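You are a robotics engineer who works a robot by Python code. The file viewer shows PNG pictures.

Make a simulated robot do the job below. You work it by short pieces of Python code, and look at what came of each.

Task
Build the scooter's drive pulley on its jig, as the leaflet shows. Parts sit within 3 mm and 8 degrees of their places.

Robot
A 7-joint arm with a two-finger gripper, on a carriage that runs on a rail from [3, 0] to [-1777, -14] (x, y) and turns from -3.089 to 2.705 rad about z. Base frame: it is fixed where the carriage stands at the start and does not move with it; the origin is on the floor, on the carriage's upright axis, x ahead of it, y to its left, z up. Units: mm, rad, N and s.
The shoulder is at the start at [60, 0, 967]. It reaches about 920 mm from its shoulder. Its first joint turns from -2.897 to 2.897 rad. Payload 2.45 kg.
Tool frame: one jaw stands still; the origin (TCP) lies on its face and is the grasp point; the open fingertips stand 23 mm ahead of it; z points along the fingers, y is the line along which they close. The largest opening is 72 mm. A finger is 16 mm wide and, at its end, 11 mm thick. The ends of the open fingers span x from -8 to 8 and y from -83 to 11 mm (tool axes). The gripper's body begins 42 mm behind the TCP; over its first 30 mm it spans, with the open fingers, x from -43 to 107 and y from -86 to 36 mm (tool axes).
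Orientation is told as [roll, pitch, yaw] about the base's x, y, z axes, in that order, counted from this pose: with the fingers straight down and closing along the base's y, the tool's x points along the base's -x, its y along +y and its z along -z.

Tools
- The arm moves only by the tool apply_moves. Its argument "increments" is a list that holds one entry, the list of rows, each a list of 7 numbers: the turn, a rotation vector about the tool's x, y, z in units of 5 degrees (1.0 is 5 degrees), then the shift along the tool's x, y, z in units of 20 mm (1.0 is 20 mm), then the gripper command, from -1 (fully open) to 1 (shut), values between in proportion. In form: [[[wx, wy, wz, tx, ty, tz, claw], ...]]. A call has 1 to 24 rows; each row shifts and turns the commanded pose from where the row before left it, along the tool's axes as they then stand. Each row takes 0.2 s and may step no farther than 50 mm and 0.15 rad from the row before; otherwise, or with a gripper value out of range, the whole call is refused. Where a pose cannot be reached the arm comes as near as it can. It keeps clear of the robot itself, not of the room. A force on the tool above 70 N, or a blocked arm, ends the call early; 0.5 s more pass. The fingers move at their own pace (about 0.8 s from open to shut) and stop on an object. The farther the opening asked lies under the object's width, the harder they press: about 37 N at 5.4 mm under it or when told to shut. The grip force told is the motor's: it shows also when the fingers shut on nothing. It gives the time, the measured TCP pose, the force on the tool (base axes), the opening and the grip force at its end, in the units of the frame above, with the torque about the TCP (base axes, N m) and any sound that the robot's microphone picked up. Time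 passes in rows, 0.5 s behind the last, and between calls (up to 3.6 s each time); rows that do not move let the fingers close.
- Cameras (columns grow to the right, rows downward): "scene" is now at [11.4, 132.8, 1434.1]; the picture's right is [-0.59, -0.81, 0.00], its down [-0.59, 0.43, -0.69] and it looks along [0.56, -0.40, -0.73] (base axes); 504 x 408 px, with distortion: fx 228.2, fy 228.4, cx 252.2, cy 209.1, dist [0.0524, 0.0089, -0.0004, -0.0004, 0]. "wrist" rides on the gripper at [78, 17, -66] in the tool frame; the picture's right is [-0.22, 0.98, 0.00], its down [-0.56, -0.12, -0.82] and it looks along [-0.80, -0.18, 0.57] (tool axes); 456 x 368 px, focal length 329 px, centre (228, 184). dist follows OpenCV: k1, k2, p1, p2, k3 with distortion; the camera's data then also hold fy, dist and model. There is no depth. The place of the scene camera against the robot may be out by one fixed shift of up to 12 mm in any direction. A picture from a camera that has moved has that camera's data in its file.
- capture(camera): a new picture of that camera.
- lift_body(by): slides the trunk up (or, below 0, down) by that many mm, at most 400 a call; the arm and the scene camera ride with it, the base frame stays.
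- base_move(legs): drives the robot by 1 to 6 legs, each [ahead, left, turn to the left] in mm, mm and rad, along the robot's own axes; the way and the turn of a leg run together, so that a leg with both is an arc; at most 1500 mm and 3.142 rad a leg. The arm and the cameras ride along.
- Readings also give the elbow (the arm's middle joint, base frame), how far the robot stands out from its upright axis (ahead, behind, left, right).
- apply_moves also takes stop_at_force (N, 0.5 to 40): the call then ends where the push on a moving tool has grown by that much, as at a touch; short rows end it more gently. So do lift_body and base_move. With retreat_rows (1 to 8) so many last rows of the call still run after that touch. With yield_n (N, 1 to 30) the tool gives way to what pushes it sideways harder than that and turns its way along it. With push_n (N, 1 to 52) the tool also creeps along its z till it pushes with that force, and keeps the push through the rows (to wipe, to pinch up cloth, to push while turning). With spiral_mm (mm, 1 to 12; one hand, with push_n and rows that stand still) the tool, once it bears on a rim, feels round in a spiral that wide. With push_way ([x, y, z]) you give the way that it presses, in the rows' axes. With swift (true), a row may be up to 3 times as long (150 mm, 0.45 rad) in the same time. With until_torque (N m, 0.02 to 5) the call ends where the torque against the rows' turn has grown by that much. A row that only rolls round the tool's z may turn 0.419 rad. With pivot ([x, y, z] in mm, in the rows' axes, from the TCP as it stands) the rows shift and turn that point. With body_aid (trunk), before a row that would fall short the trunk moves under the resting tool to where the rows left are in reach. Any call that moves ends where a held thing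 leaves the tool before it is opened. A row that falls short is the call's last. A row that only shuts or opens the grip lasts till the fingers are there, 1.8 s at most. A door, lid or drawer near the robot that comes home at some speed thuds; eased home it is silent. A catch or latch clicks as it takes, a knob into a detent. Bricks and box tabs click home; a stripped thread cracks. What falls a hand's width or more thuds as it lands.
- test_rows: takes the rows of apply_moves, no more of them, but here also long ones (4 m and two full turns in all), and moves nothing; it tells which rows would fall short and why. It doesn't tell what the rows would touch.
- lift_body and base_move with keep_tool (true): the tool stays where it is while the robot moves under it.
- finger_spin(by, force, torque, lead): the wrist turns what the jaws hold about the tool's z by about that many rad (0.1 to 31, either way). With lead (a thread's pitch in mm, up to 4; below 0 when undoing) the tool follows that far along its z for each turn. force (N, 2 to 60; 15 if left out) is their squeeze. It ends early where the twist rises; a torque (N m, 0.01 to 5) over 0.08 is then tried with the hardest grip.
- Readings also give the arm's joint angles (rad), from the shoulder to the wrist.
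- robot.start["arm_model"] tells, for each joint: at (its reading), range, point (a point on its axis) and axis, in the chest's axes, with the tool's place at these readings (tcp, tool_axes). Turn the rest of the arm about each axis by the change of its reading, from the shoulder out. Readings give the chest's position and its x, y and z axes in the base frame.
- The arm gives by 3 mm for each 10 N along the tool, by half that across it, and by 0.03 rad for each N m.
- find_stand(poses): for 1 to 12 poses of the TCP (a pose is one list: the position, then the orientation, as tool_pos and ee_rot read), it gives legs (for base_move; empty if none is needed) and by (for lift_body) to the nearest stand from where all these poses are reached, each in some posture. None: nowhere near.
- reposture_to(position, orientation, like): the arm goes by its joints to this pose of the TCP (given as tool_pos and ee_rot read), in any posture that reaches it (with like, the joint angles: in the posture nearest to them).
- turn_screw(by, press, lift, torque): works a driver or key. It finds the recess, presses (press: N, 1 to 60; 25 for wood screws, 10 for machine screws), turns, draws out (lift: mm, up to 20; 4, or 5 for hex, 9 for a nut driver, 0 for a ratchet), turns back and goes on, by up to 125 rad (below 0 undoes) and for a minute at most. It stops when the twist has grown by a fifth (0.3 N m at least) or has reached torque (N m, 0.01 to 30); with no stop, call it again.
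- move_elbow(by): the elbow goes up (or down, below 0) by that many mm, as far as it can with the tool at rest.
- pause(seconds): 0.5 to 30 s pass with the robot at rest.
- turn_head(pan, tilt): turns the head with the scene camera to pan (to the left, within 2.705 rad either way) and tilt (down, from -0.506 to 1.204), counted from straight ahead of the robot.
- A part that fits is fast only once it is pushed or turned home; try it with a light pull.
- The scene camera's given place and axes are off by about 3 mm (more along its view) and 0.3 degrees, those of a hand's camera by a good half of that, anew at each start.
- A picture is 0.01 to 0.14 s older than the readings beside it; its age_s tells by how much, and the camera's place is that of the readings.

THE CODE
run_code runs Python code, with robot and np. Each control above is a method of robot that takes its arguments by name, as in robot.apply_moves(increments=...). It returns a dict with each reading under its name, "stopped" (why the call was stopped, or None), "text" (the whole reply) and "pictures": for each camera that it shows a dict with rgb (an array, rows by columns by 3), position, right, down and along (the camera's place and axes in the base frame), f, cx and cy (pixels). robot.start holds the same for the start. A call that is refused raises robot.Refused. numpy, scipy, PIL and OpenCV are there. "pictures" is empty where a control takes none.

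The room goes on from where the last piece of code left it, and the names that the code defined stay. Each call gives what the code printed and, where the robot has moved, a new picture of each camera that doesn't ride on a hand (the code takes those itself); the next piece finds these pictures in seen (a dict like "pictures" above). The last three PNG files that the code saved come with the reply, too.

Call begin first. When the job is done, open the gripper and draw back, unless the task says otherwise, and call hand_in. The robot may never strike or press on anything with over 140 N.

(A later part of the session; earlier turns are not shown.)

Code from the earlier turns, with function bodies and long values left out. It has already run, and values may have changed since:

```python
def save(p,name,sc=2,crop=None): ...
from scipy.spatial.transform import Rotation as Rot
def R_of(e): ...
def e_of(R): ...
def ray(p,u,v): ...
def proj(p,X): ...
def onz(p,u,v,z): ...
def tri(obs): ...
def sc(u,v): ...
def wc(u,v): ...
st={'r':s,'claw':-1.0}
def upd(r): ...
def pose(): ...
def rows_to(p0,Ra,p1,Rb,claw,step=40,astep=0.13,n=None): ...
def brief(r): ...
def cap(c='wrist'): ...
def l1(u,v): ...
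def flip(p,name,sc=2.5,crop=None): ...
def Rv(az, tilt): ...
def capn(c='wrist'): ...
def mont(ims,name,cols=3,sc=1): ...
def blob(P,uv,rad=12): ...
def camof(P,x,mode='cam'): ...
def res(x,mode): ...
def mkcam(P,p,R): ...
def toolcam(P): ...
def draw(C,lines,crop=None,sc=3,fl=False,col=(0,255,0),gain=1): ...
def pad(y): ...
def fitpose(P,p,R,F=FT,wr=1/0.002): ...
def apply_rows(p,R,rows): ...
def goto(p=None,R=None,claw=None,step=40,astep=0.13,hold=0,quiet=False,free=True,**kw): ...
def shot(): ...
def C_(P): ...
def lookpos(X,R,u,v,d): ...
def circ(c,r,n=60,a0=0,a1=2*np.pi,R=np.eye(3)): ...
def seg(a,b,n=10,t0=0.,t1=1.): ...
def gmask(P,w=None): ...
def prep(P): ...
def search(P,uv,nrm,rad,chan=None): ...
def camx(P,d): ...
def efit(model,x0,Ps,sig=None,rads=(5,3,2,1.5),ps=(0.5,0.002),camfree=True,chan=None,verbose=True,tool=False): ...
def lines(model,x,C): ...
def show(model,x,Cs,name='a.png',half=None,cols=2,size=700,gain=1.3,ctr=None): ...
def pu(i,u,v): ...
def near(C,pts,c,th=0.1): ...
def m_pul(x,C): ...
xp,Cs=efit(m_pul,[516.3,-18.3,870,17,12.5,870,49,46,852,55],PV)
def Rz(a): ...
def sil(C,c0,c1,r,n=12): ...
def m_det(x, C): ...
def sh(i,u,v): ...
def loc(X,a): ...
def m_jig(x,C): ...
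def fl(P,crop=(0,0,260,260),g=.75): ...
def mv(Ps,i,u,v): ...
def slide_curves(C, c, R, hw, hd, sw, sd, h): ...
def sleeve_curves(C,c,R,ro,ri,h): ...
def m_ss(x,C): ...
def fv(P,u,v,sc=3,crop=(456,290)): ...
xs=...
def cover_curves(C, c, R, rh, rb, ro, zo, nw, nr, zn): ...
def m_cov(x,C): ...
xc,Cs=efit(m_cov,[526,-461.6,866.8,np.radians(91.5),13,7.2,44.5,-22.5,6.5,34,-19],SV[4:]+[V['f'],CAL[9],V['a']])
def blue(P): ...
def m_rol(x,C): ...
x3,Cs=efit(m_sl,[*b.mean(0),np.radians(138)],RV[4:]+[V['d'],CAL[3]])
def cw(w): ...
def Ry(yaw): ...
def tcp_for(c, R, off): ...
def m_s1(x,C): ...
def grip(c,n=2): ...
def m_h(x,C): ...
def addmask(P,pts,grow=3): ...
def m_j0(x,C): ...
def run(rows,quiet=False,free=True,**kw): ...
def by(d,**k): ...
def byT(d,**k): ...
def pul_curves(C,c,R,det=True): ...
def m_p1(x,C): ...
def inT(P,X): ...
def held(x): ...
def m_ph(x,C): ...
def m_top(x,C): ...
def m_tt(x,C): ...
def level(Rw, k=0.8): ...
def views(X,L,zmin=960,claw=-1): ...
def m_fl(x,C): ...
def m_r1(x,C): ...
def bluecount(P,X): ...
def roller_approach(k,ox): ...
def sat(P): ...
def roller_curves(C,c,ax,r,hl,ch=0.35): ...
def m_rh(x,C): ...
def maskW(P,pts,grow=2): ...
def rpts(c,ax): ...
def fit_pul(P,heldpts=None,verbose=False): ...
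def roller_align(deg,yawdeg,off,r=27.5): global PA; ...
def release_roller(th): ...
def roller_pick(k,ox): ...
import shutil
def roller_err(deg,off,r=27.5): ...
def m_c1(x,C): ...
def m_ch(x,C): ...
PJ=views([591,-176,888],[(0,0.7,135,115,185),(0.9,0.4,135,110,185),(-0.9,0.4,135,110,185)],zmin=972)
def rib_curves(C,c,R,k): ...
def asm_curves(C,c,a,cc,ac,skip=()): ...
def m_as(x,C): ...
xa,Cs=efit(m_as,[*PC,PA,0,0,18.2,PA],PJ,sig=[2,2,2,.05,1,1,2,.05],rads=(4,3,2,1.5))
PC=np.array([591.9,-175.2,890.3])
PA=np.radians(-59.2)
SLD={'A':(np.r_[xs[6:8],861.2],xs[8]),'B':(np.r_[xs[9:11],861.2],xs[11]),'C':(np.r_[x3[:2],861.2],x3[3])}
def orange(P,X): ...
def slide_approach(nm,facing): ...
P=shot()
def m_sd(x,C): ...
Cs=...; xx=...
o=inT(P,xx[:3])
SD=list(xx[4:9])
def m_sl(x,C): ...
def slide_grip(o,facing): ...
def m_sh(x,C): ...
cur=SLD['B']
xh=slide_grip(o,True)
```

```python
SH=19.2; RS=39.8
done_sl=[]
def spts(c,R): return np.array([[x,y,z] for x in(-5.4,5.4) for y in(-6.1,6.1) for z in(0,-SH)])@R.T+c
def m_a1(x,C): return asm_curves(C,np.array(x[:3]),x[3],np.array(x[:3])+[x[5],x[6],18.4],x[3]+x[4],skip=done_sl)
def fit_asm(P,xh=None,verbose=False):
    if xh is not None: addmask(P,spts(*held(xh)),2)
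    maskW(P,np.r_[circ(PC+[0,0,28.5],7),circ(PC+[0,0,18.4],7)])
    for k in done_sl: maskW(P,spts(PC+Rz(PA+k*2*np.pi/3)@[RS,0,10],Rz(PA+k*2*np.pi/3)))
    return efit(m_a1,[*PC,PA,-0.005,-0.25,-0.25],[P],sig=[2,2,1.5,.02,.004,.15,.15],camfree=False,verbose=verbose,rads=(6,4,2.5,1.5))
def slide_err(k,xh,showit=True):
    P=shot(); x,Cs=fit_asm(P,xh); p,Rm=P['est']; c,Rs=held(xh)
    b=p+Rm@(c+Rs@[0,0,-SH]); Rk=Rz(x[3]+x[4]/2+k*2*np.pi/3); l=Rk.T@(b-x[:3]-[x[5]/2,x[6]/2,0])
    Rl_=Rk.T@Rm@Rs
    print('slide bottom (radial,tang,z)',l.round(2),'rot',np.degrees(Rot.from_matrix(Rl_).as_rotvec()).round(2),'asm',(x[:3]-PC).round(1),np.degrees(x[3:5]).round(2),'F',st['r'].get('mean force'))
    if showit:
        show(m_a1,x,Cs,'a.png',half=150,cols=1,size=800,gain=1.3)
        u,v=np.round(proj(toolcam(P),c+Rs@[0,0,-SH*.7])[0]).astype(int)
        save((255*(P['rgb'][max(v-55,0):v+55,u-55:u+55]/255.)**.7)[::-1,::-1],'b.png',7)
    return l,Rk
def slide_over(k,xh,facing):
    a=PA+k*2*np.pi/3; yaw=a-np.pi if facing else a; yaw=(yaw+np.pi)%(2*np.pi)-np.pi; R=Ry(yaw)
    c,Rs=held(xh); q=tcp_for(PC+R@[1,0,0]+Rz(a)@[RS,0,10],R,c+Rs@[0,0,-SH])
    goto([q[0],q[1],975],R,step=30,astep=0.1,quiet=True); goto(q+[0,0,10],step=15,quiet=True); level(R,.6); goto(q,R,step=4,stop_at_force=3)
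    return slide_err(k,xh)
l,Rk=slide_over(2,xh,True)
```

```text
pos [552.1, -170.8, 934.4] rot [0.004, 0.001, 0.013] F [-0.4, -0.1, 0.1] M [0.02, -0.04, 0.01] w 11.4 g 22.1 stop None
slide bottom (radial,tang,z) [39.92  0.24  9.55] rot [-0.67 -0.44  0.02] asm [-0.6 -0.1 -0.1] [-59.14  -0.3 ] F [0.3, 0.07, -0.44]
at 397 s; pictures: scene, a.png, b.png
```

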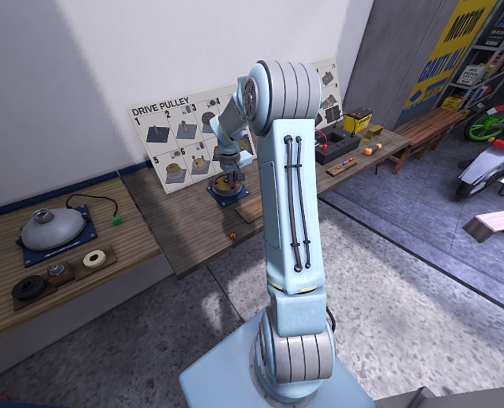

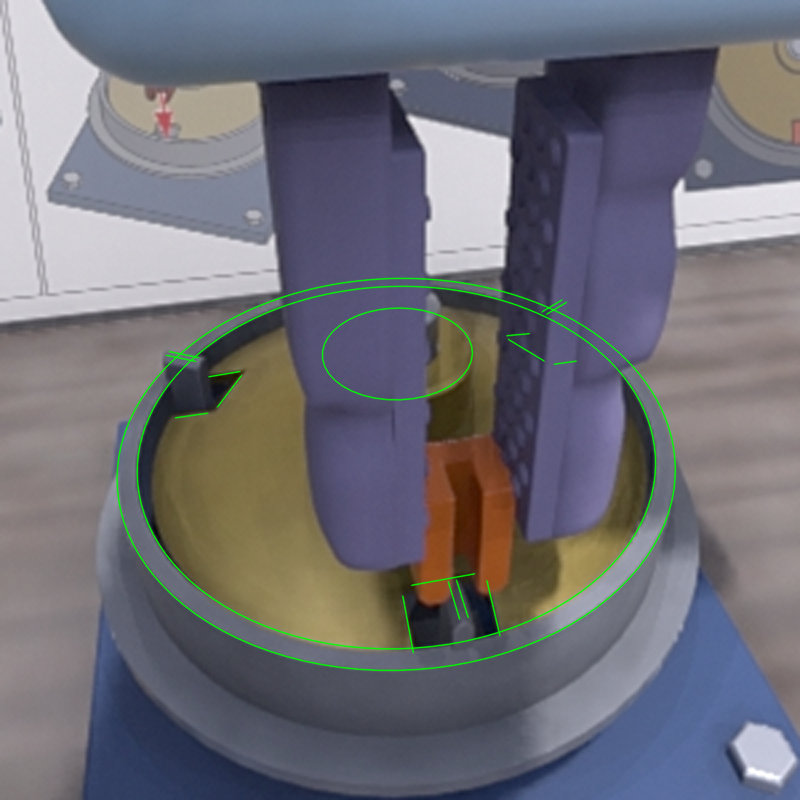

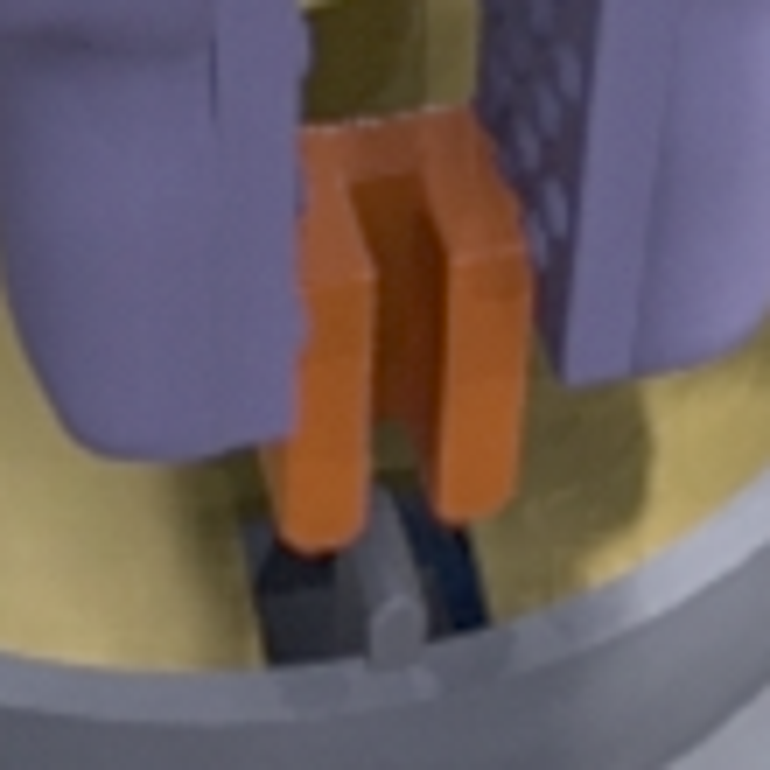

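```python
by(Rk@[RS-0.1-l[0],-l[1],0]+[0,0,-1],quiet=True,free=False)
r=by([0,0,-5.5],step=0.8,stop_at_force=3,free=False)
l,Rk=slide_err(2,xh)
```

```text
pos [551.2, -169.6, 927.9] rot [0.004, -0.001, 0.013] F [-0.7, 0.1, 0.8] M [0.02, -0.02, 0.02] w 11.4 g 22.4 stop None
slide bottom (radial,tang,z) [39.63 -0.23  2.51] rot [-0.66 -0.44  0.51] asm [-1.1 -0.2  0.3] [-59.61  -0.35] F [-0.07, -0.02, 0.16]
at 400 s; pictures: scene, a.png, b.png
```

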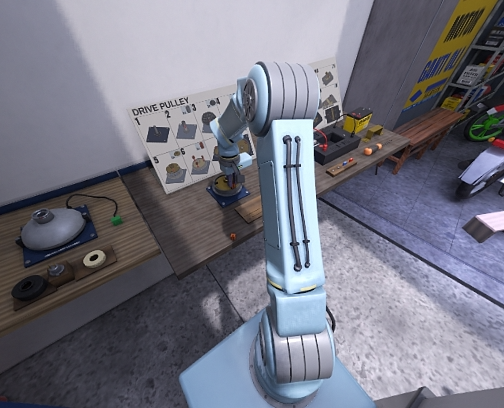

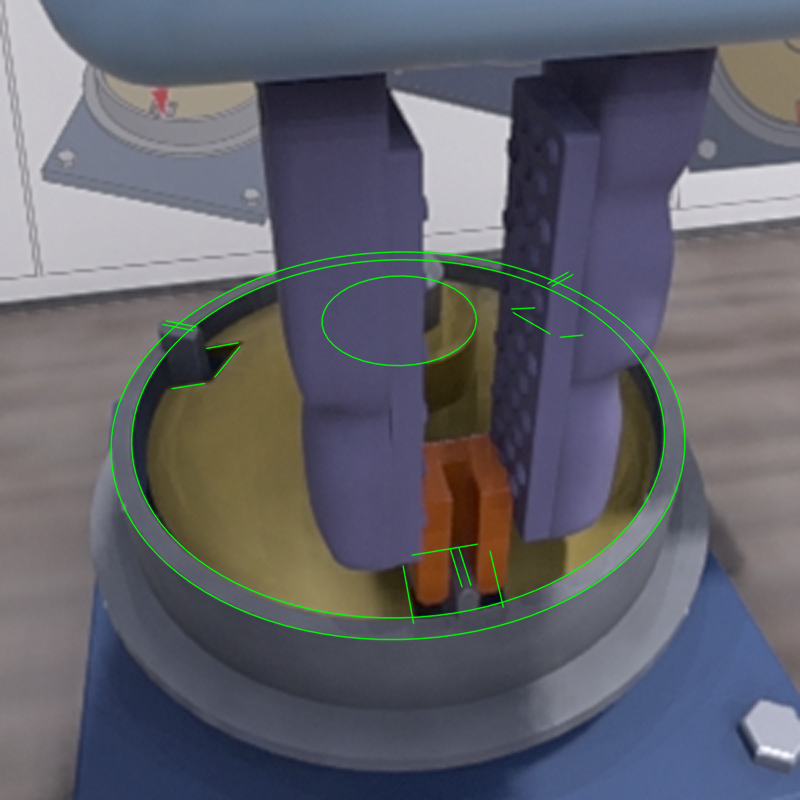

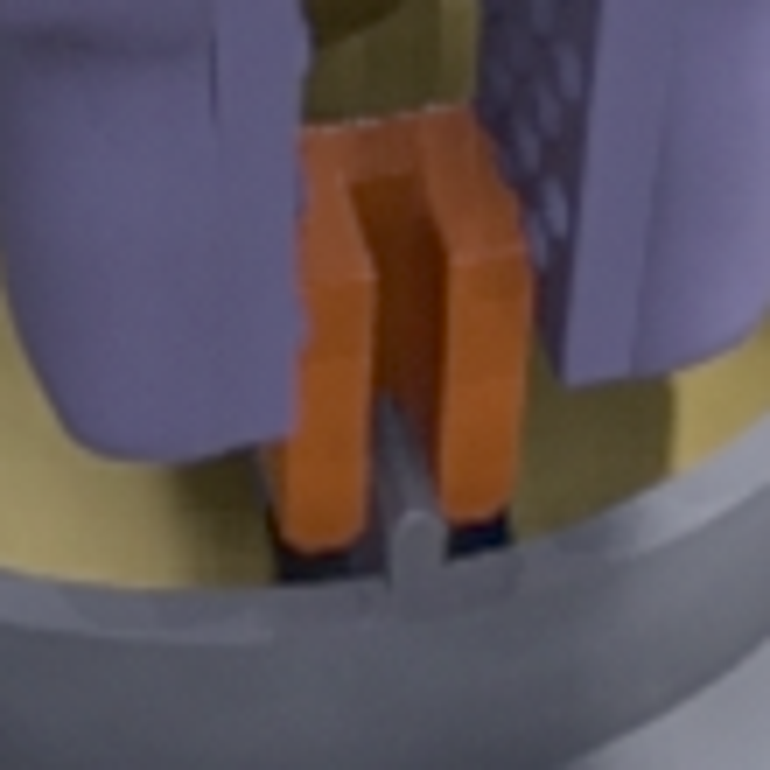

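```python
r=by([0,0,-15],step=0.8,stop_at_force=5,free=False)
l,Rk=slide_err(2,xh)
```

```text
pos [551.9, -169.3, 916.7] rot [-0.002, -0.006, 0.014] F [0.7, -0.1, 1.2] M [0.01, -0.02, 0.01] w 11.4 g 22.3 stop stopped in row 18: the force on the tool changed by as much as was asked; the commanded pose now lies on the row's line, as far along as the tool got
slide bottom (radial,tang,z) [39.66  1.02 -8.1 ] rot [-0.49 -0.3   2.06] asm [-0.6  0.1 -0.8] [-61.13  -0.33] F [-0.42, 0.25, 0.69]
at 405 s; pictures: scene, a.png, b.png
```

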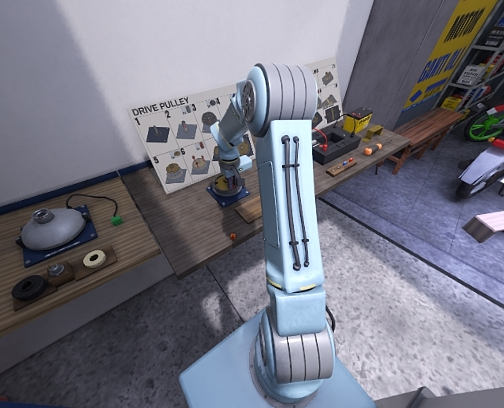

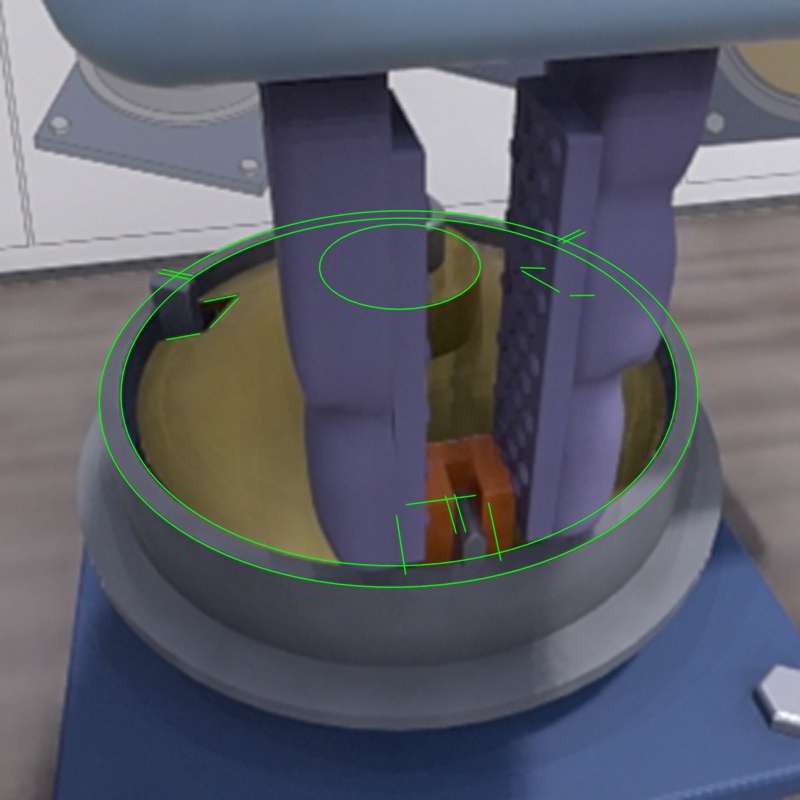

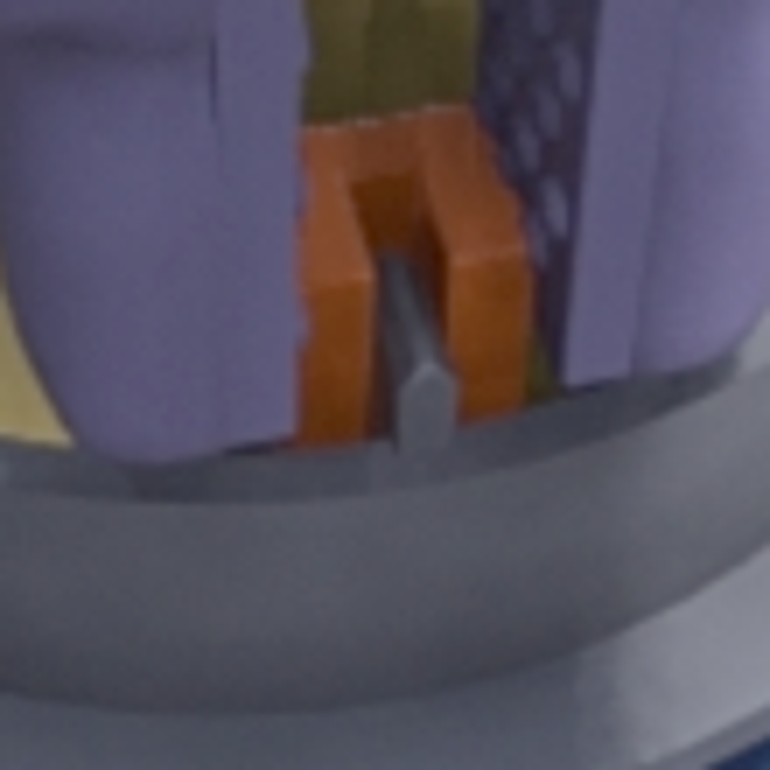

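```python
def press_check():
    z0=pose()[0][2]
    r=by([0,0,-3],step=1,free=False,hold=2); print('sank',round(z0-pose()[0][2],1),'mean F',r.get('mean force'))
    by([0,0,2.7],step=1.5,free=False)
press_check()
```

```text
pos [551.6, -169.3, 916.4] rot [-0.002, -0.008, 0.013] F [-0.8, -0.1, 7.2] M [-0.04, 0.0, -0.02] w 11.4 g 21.6 stop None
sank 0.3 mean F [-1.06, 0.2, 6.74]
pos [552.1, -169.5, 916.5] rot [0.002, -0.003, 0.014] F [-1.7, 0.3, 2.4] M [0.01, 0.03, 0.01] w 11.4 g 22.3 stop None
at 406 s; pictures: scene
```

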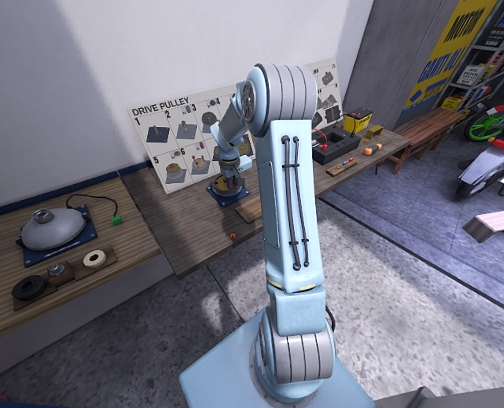

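```python
def slide_release(k):
    by([0,0,0.4],free=False,quiet=True)
    grip(cw(18),3); byT([0,1.5,0],quiet=True); by([0,0,14],step=4,quiet=True); by([0,0,45],step=15,quiet=True); done_sl.append(k)
def m_full(x,C):
    L=asm_curves(C,np.array(x[:3]),x[3],np.array(x[:3])+x[4:7],x[7],skip=done_sl)
    for i,k in enumerate(done_sl):
        Rk=Rz(x[3]+k*2*np.pi/3); s_=x[8+4*i:12+4*i]
        cs=slide_curves(C,np.array(x[:3])+Rk@s_[:3],Rk@Rz(s_[3]),*SD[:4],8)
        L+=[c for c in cs if not isinstance(c,tuple)]
    return L
def inspect(L):
    global PA,PJ
    PJ=views([591,-176,890],L,zmin=972)
    n=len(done_sl)
    x,Cs=efit(m_full,[*PC,PA,0,0,18.4,PA]+[RS,0,10,0]*n,PJ,sig=[2,2,2,.05,1,1,2,.05]+[1,1,2,.05]*n,rads=(4,3,2,1.5),verbose=False)
    print('pulley',x[:3].round(1),'angles',np.degrees(x[[3,7]]).round(2),'plate',x[4:7].round(2)); print('slides',x[8:].reshape(-1,4).round(2))
    show(m_full,x,Cs,'i.png',half=105,cols=2,size=650); PA=x[3]; return x
slide_release(2)
xi=inspect([(0,0.7,135,115,185),(-0.9,0.3,135,110,185)])
cur=SLD['A']; o=slide_approach('A',False)
```

```text
pos [552.1, -169.4, 915.3] rot [0.002, -0.004, 0.014] F [-0.1, 0.4, -0.1] M [0.0, 0.0, -0.01] w 18.5 g 0.0 stop None
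pulley [ 591.8 -174.7  890.3] angles [-59.24 -59.75] plate [ 0.14 -0.17 18.21]
slides [[3.906e+01 1.800e-01 1.106e+01 1.000e-02]]
x [ 6.38114e+02 -3.73318e+02  8.61289e+02  2.29000e-01] 
sd [0.284 0.05  0.341 0.01 ] med 0.23 n 58
above [-2.000e-02 -8.850e+00  3.363e+01] 1.0 0.13799995577667684
x [ 6.37581e+02 -3.73275e+02  8.61290e+02  2.19000e-01] 
sd [0.316 0.057 0.315 0.01 ] med 0.24 n 56
at [ 1.09 -9.36 15.61] 1.0 -0.4413172009082704
at 421 s; pictures: scene, i.png, a.png
```

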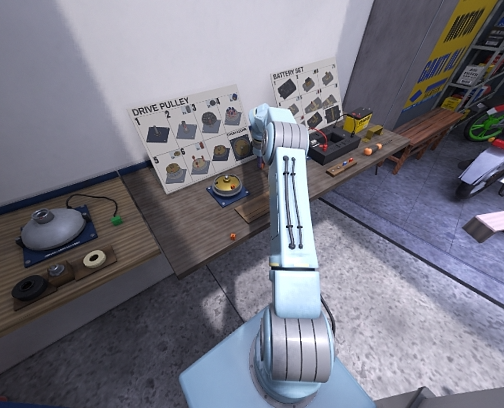

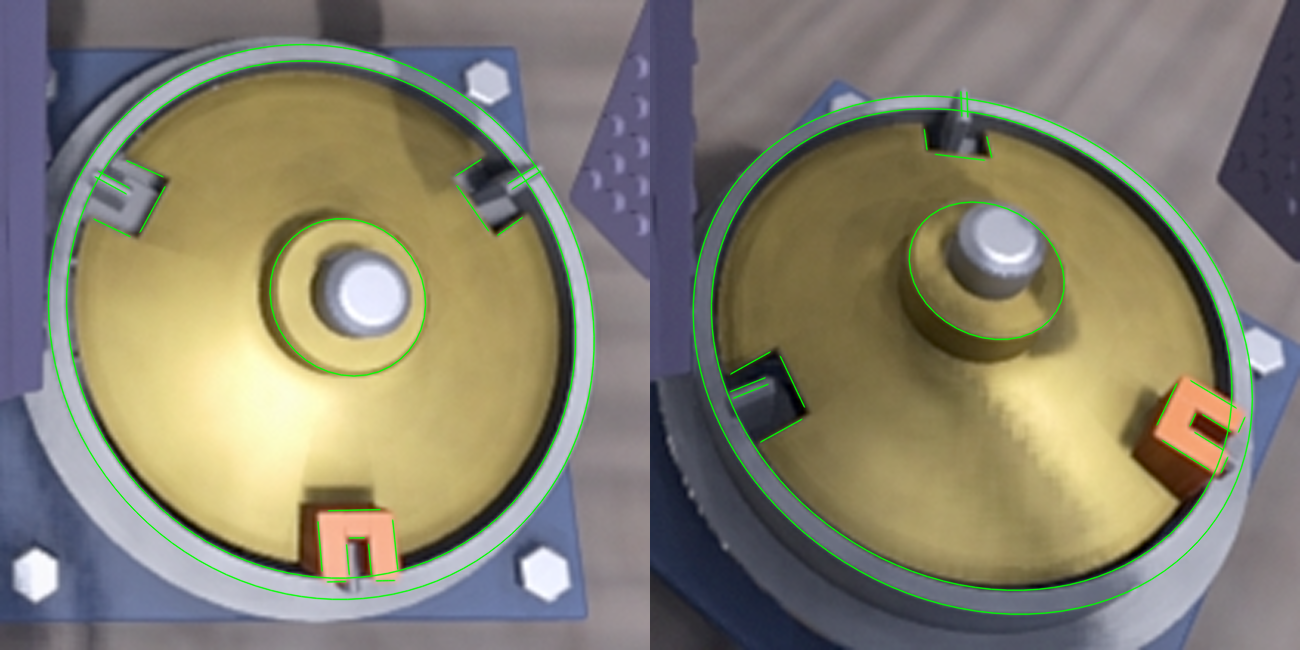

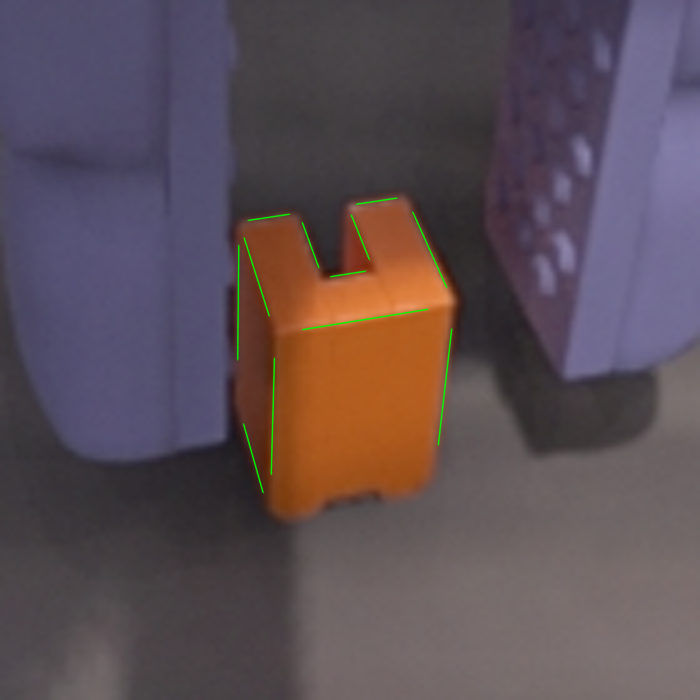

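```python
SH=20.0; RS=39.6
xh=slide_grip(o,False); shutil.copy('a.png','h.png')
l,Rk=slide_over(0,xh,False)
```

```text
pre [-0.12 -6.51 15.27]
pos [635.4, -366.3, 876.3] rot [-0.004, -0.004, 0.225] F [-0.1, -0.3, 0.4] M [-0.03, 0.01, -0.02] w 14.4 g 0.0 stop None
pos [635.4, -366.3, 876.4] rot [-0.004, -0.004, 0.225] F [-0.1, -0.1, 0.1] M [0.0, -0.01, 0.0] w 11.1 g 22.1 stop None
x [-8.4000e-02 -5.5880e+00  1.5271e+01  2.0000e-03  7.0000e-03 -3.0000e-03] 
sd [0.426 0.148 0.447 0.01  0.01  0.013] med 0.12 n 24
w 11.1 [ 0.14  0.41 -0.15]
pos [614.9, -206.2, 934.1] rot [-0.001, 0.0, -1.034] F [-0.2, -0.5, -0.4] M [0.02, 0.0, -0.01] w 11.1 g 22.1 stop None
slide bottom (radial,tang,z) [39.7  -1.05 10.21] rot [-0.44 -0.15 -0.2 ] asm [-0.9  1.1 -0.9] [-58.77  -0.27] F [-0.26, 0.49, 0.08]
at 431 s; pictures: scene, h.png, a.png, b.png
```

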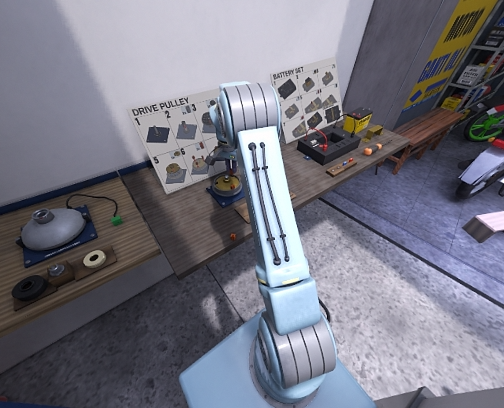

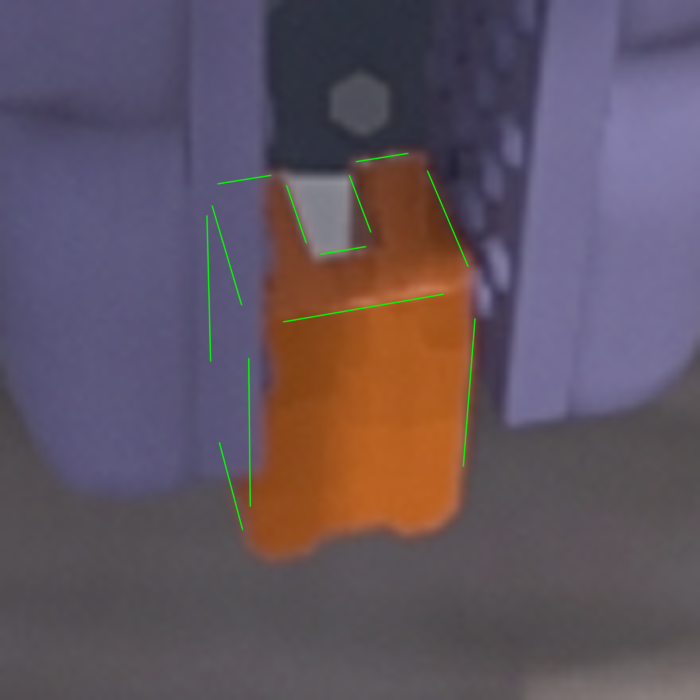

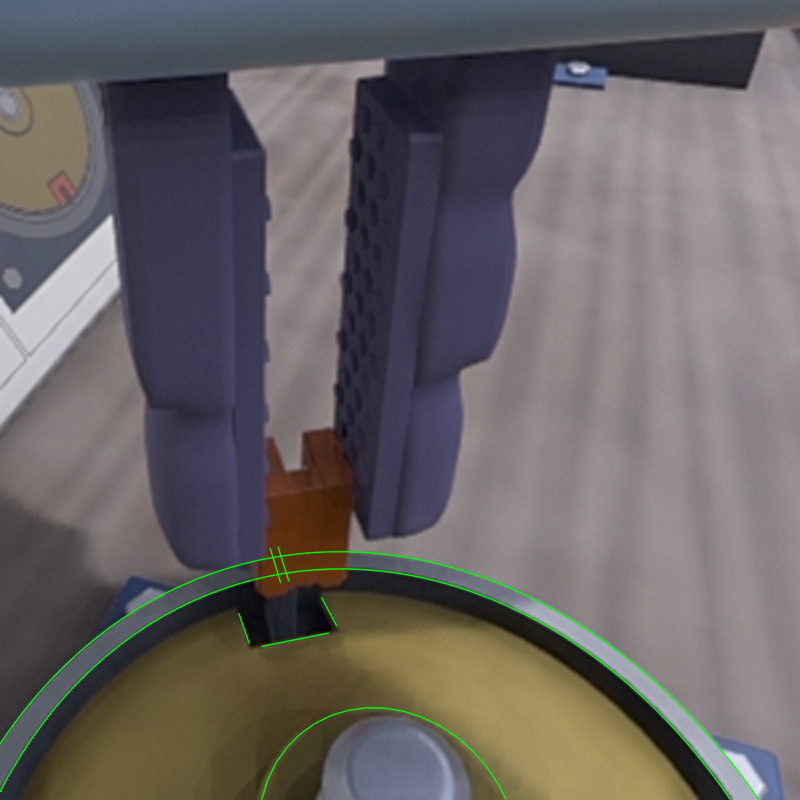

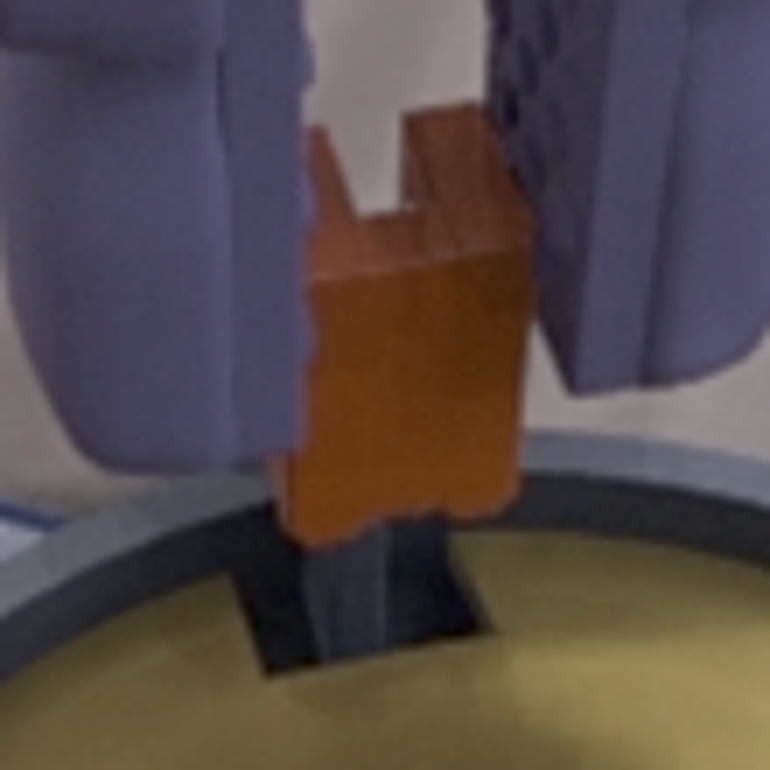

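```python
by(Rk@[RS-l[0],-l[1],0]+[0,0,8.5-l[2]],quiet=True,free=False)
l,Rk=slide_err(0,xh,False)
if abs(l[1])>0.4 or abs(l[0]-RS)>0.4:
    by(Rk@[RS-l[0],-l[1],0]*0.8,quiet=True,free=False); l,Rk=slide_err(0,xh,False)
r=by([0,0,2.5-l[2]],step=0.8,stop_at_force=3,free=False)
l,Rk=slide_err(0,xh)
```

```text
slide bottom (radial,tang,z) [39.32 -0.13  8.15] rot [-0.44 -0.15 -0.19] asm [-0.1  1.1 -0.2] [-58.78  -0.27] F [0.4, 0.38, 0.19]
pos [616.2, -205.9, 927.8] rot [-0.001, 0.0, -1.034] F [0.0, 0.8, 0.7] M [0.0, 0.0, 0.03] w 11.1 g 22.4 stop None
slide bottom (radial,tang,z) [39.49 -0.51  2.83] rot [-0.44 -0.15 -0.12] asm [-0.   1.  -0.5] [-58.85  -0.27] F [0.09, 0.53, -0.11]
at 435 s; pictures: scene, a.png, b.png
```

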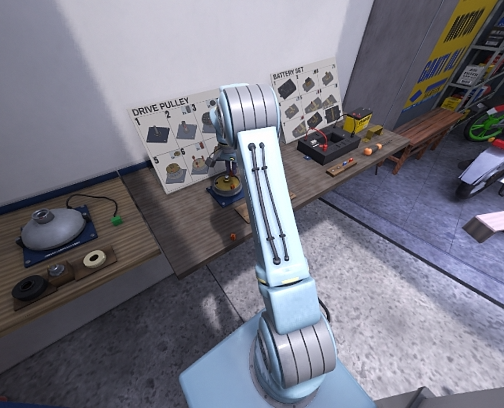

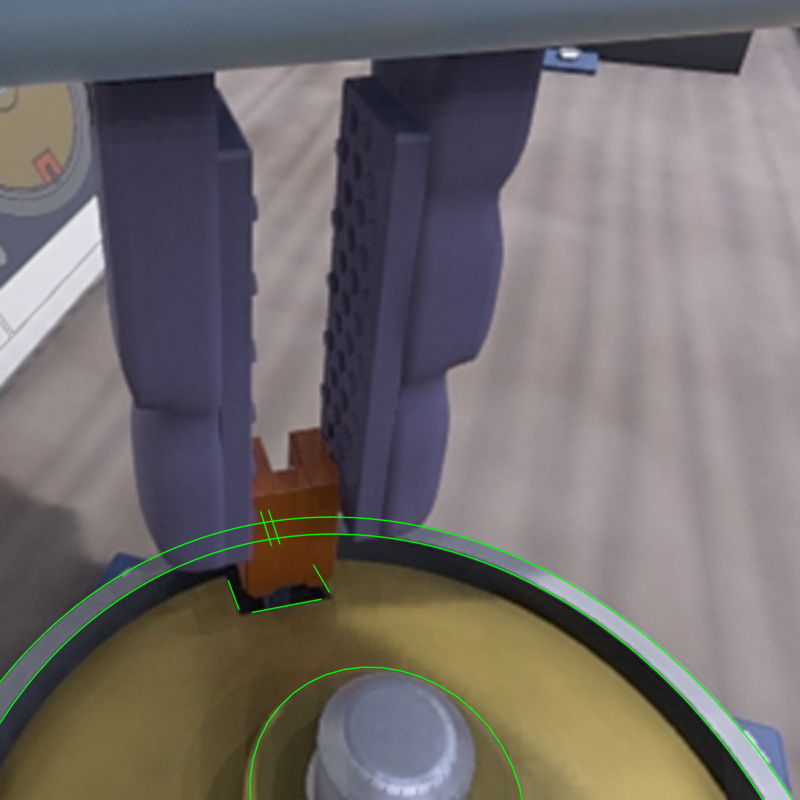

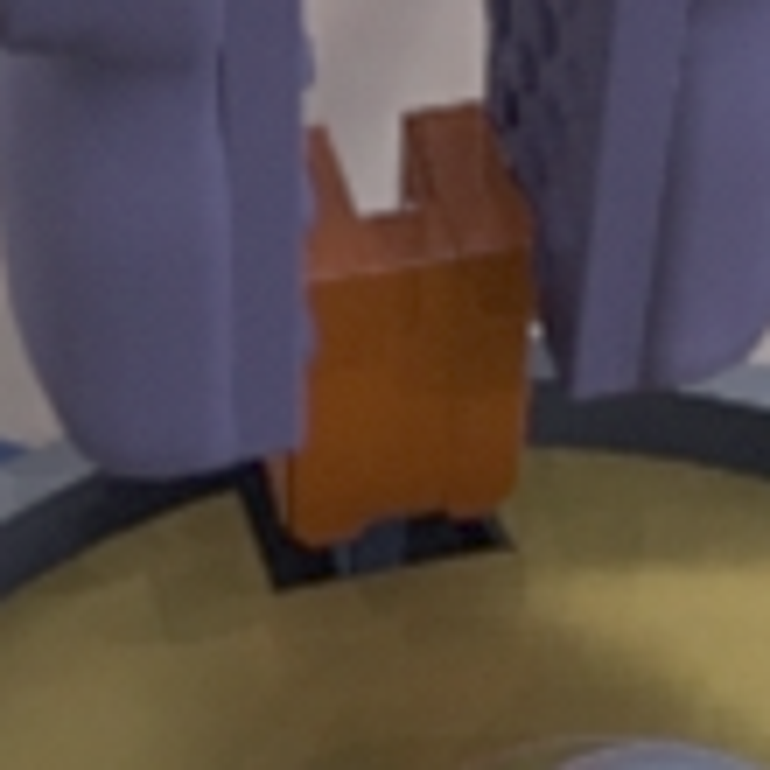

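```python
by(Rk@[0,0.3,0],quiet=True,free=False)
r=by([0,0,-15],step=0.8,stop_at_force=5,free=False)
l,Rk=slide_err(0,xh)
```

```text
pos [617.4, -204.8, 917.0] rot [-0.001, 0.0, -1.034] F [-1.5, 0.5, 0.1] M [-0.01, 0.03, 0.0] w 11.1 g 22.3 stop stopped in row 19: the force on the tool changed by as much as was asked; the commanded pose now lies on the row's line, as far along as the tool got
slide bottom (radial,tang,z) [39.68  0.14 -8.78] rot [-0.44 -0.15  0.27] asm [0.2 1.5 0.2] [-59.23  -0.29] F [0.1, 0.22, 0.81]
at 440 s; pictures: scene, a.png, b.png
```

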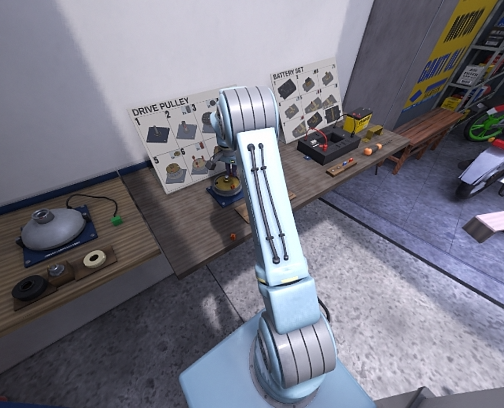

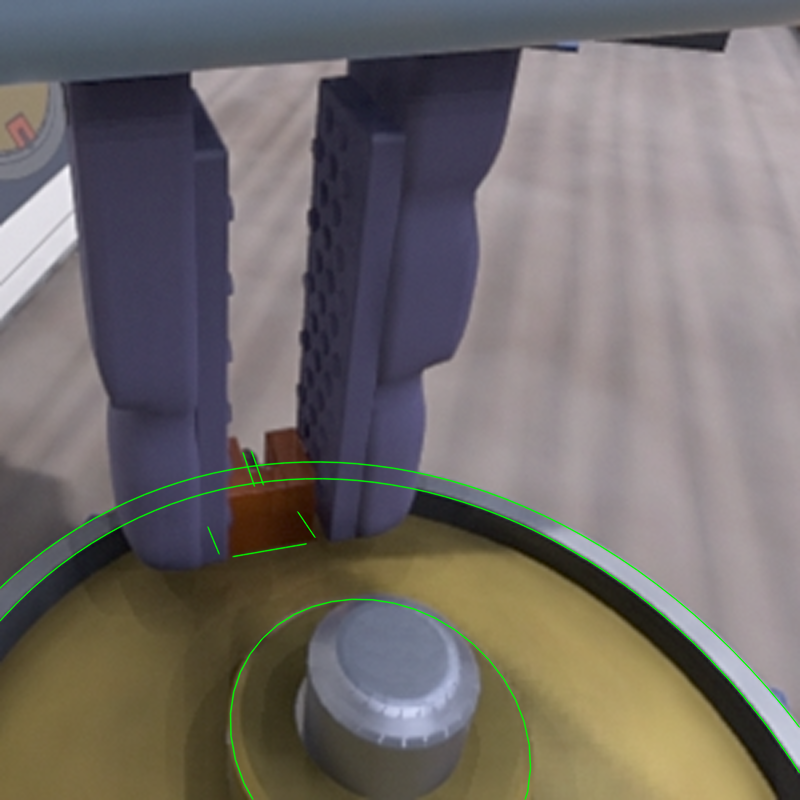

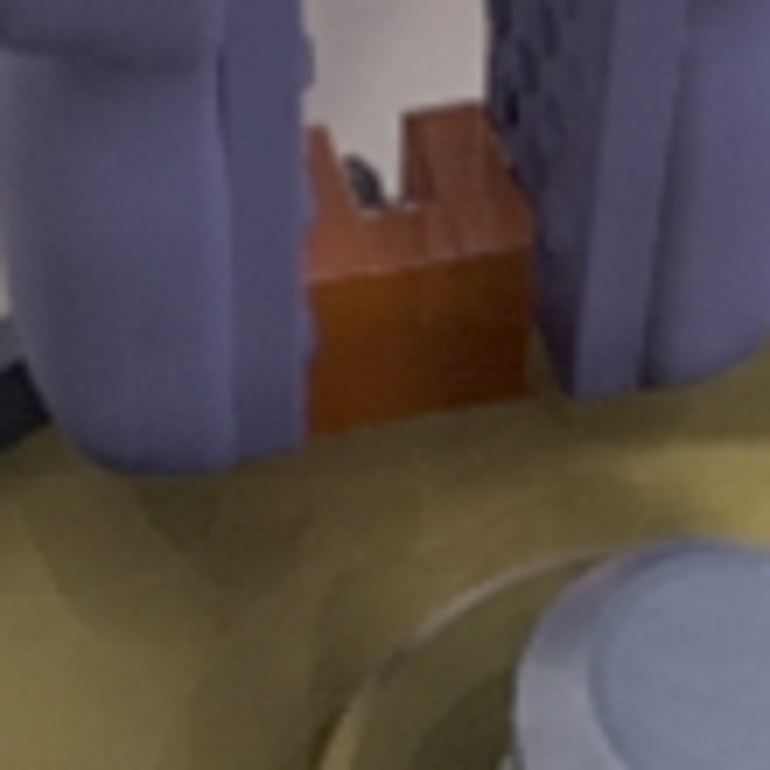

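```python
press_check(); slide_release(0)
xi=inspect([(0,0.7,135,115,185),(0.9,0.3,135,110,185)])
goto([480,-130,975],Ry(0),quiet=True)
for y1,y2 in[(-47.5,-119),(132.5,60.8)]:
    p0,Ra=st['cmd']; rows=[]
    for p,R in[([394,-70,968],Ry(np.radians(y1))),([394,-70,876],Ry(np.radians(y1))),([394,-70,975],Ry(np.radians(y1))),([611,-140,975],Ry(np.radians(y2))),([611,-140,915],Ry(np.radians(y2)))]:
        p=np.array(p,float); rows+=rows_to(p0,Ra,p,R,-1,step=400,astep=.6); p0,Ra=p,R
    print(y1,robot.test_rows(increments=[rows])['text'][:300])
```

```text
pos [617.8, -204.9, 916.5] rot [-0.001, -0.002, -1.034] F [-0.5, 0.1, 6.7] M [-0.05, 0.05, -0.01] w 11.1 g 22.3 stop None
sank 0.5 mean F [0.55, -0.31, 6.42]
pos [617.5, -204.4, 917.0] rot [-0.001, 0.0, -1.034] F [0.1, 1.0, 0.6] M [-0.01, 0.05, 0.01] w 11.1 g 21.9 stop None
pos [617.2, -204.4, 917.0] rot [-0.001, 0.0, -1.034] F [0.9, 0.3, 0.2] M [-0.02, 0.02, 0.01] w 18.3 g 0.1 stop None
pulley [ 591.8 -175.7  890.3] angles [-59.16 -60.2 ] plate [-5.300e-01  1.000e-02  1.861e+01]
slides [[ 3.970e+01 -1.000e-01  1.057e+01  1.000e-02]
 [ 3.961e+01 -6.500e-01  1.089e+01  1.000e-02]]
-47.5 every row is in reach
132.5 every row is in reach
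at 453 s; pictures: scene, i.png
```

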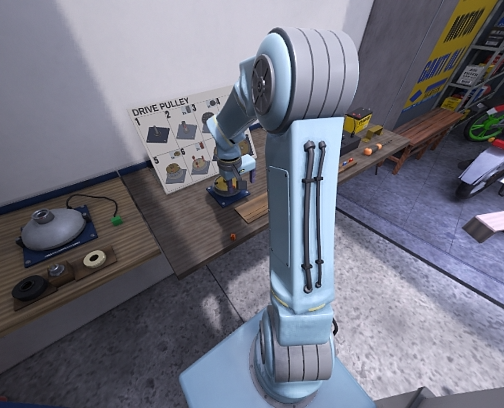

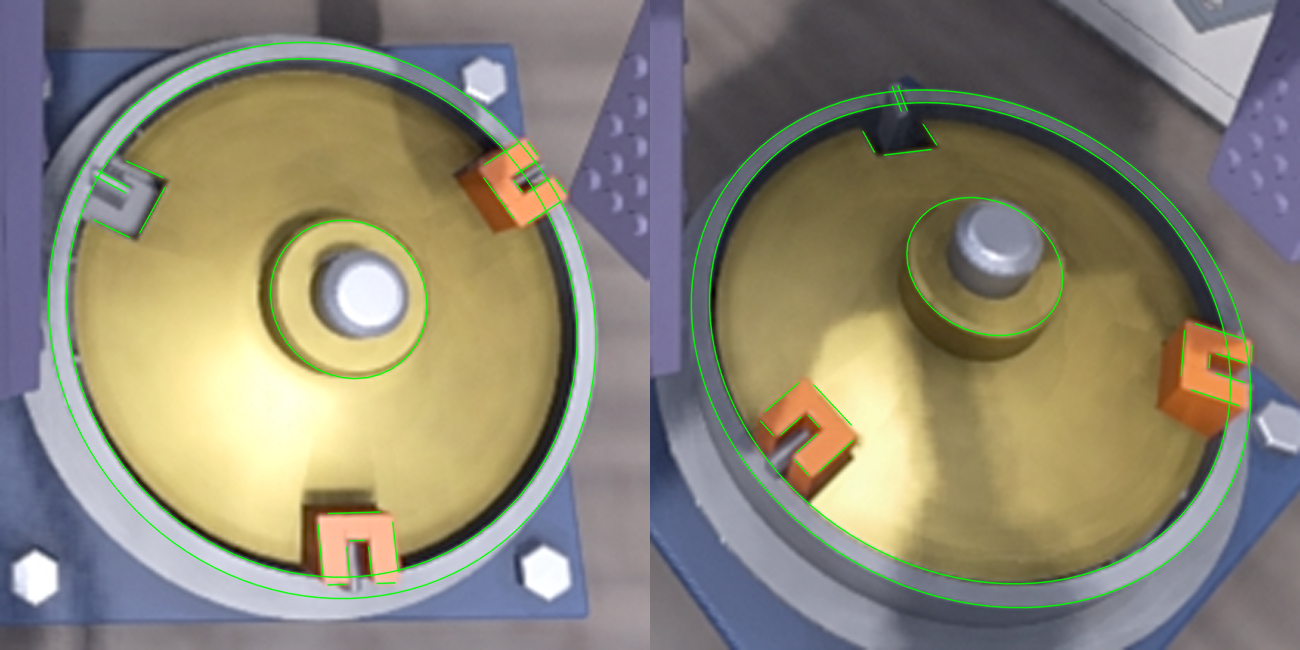

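```python
cur=SLD['C']; o=slide_approach('C',True)
```

```text
x [392.784 -72.327 861.405   2.309] 
sd [0.109 0.234 0.314 0.011] med 0.19 n 67
above [-0.18 -9.89 33.41] 1.0 -0.18048456994119513
x [392.318 -71.668 860.987   2.305] 
sd [0.115 0.263 0.293 0.012] med 0.21 n 57
at [ 0.58 -7.83 14.82] 1.0 -0.44326190193586157
at 459 s; pictures: scene, a.png
```

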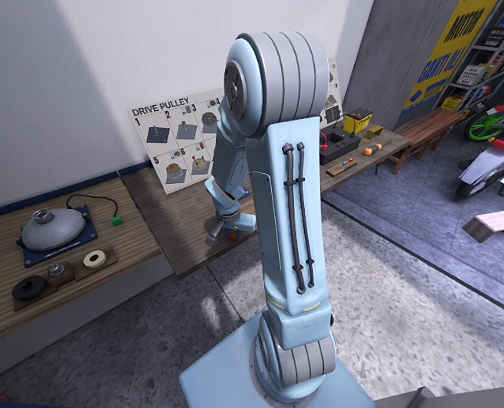

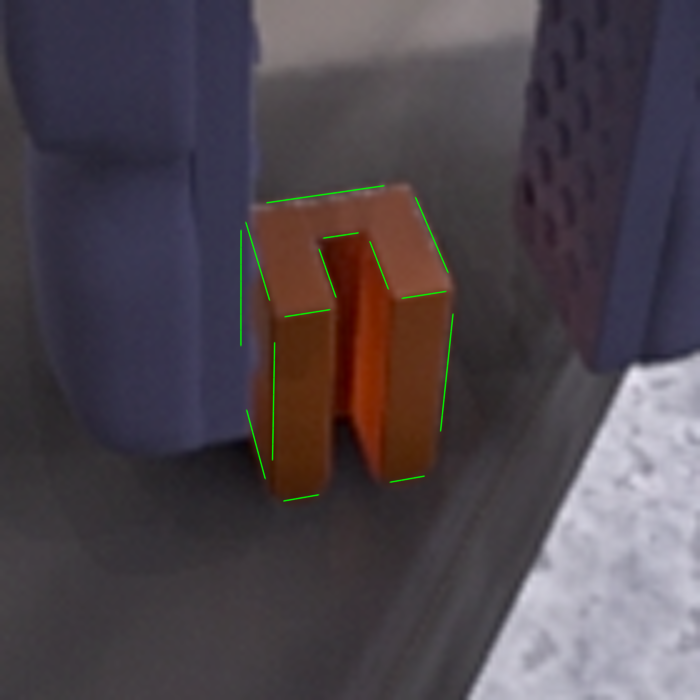

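```python
xh=slide_grip(o,True); shutil.copy('a.png','h.png')
by([0,0,30],quiet=True)
l,Rk=slide_over(1,xh,True)
```

```text
pre [ 0.22 -7.97 16.24]
pos [396.9, -67.6, 878.2] rot [-0.002, 0.0, -0.825] F [0.5, -0.3, -0.4] M [-0.01, 0.02, -0.02] w 14.7 g 0.0 stop None
pos [397.0, -67.6, 878.1] rot [-0.002, 0.0, -0.825] F [0.0, 0.2, -0.7] M [0.01, -0.01, 0.01] w 11.3 g 22.4 stop None
x [ 4.2400e-01 -5.9720e+00  1.6363e+01  3.1410e+00 -1.0000e-02 -4.0000e-03] 
sd [0.378 0.135 0.419 0.009 0.008 0.008] med 0.23 n 33
w 11.3 [179.96  -0.59  -0.22]
pos [616.3, -142.9, 937.8] rot [0.004, 0.001, -2.077] F [0.4, 0.1, -0.1] M [0.0, -0.03, 0.04] w 11.3 g 22.1 stop None
slide bottom (radial,tang,z) [39.22  0.44 10.47] rot [-0.69  0.16 -0.13] asm [1.1 1.1 0.2] [-58.8   -0.48] F [-0.07, 0.04, 0.21]
at 471 s; pictures: scene, h.png, a.png, b.png
```

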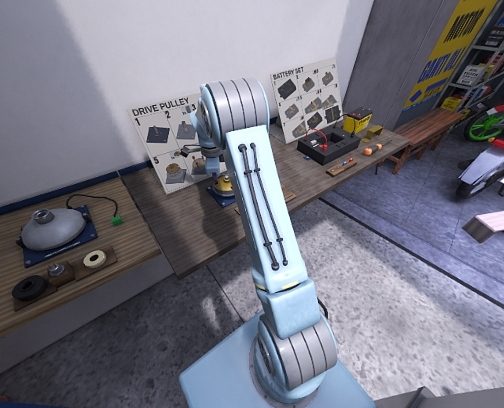

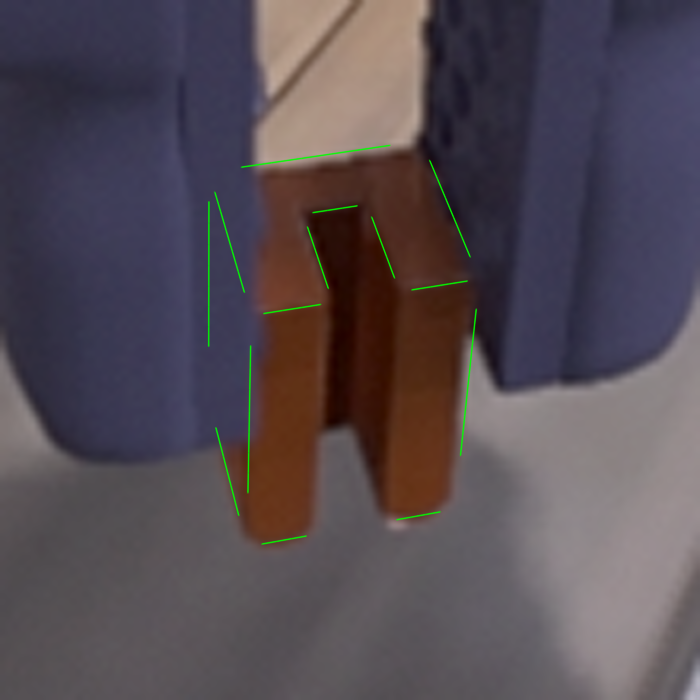

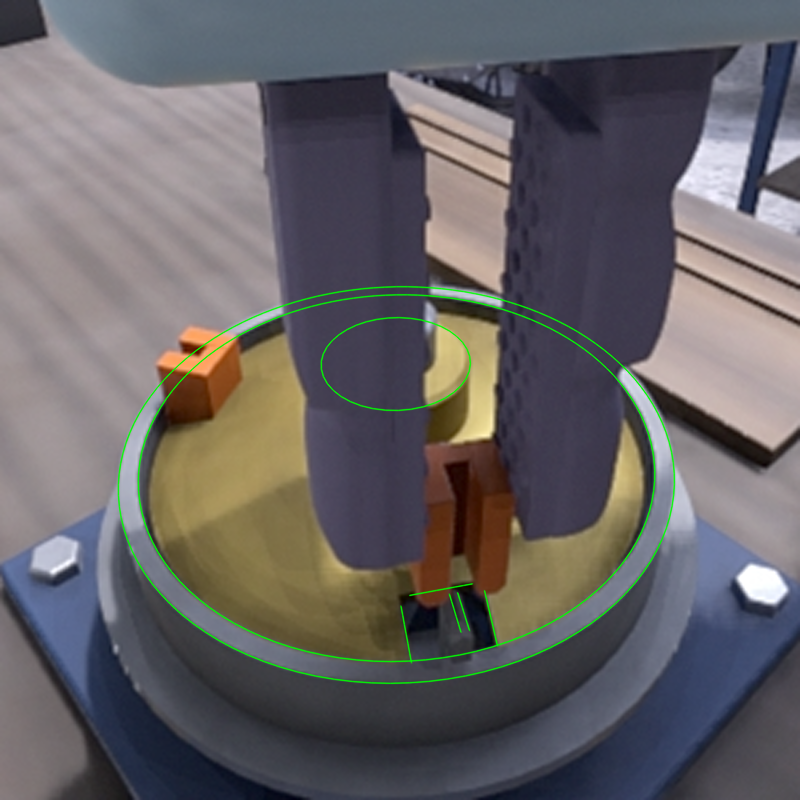

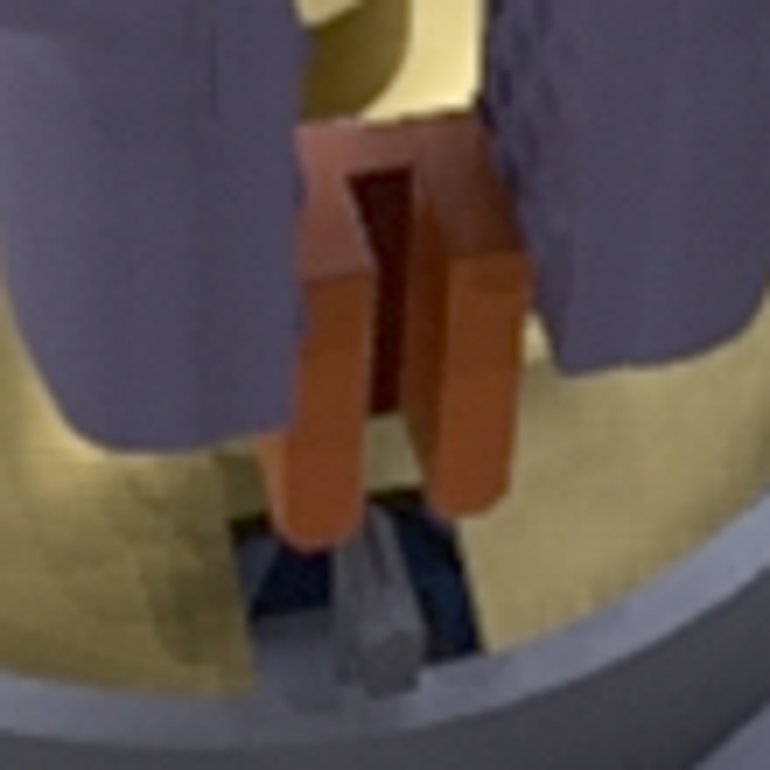

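```python
by(Rk@[RS-l[0],-l[1],0]+[0,0,8.5-l[2]],quiet=True,free=False)
l,Rk=slide_err(1,xh,False)
if abs(l[1])>0.45 or abs(l[0]-RS)>0.45:
    by(Rk@[RS-l[0],-l[1],0]*0.8,quiet=True,free=False); l,Rk=slide_err(1,xh,False)
r=by([0,0,2.5-l[2]],step=0.8,stop_at_force=3,free=False)
l,Rk=slide_err(1,xh)
```

```text
slide bottom (radial,tang,z) [40.22  0.56  8.5 ] rot [-0.7   0.16  0.31] asm [ 1.2  0.3 -0.5] [-59.34  -0.29] F [0.26, -0.26, -0.21]
slide bottom (radial,tang,z) [39.25  0.57  8.54] rot [-0.69  0.16  0.12] asm [1.1 0.9 0.4] [-59.11  -0.36] F [0.37, -0.05, 0.15]
pos [616.7, -143.7, 927.8] rot [0.003, 0.001, -2.079] F [0.3, 0.9, 0.1] M [0.01, -0.01, 0.0] w 11.3 g 22.6 stop None
slide bottom (radial,tang,z) [38.88 -0.35  1.45] rot [-0.69  0.16  0.14] asm [1.1 1.1 0.3] [-59.16  -0.29] F [-0.19, -0.1, 0.14]
at 475 s; pictures: scene, a.png, b.png
```

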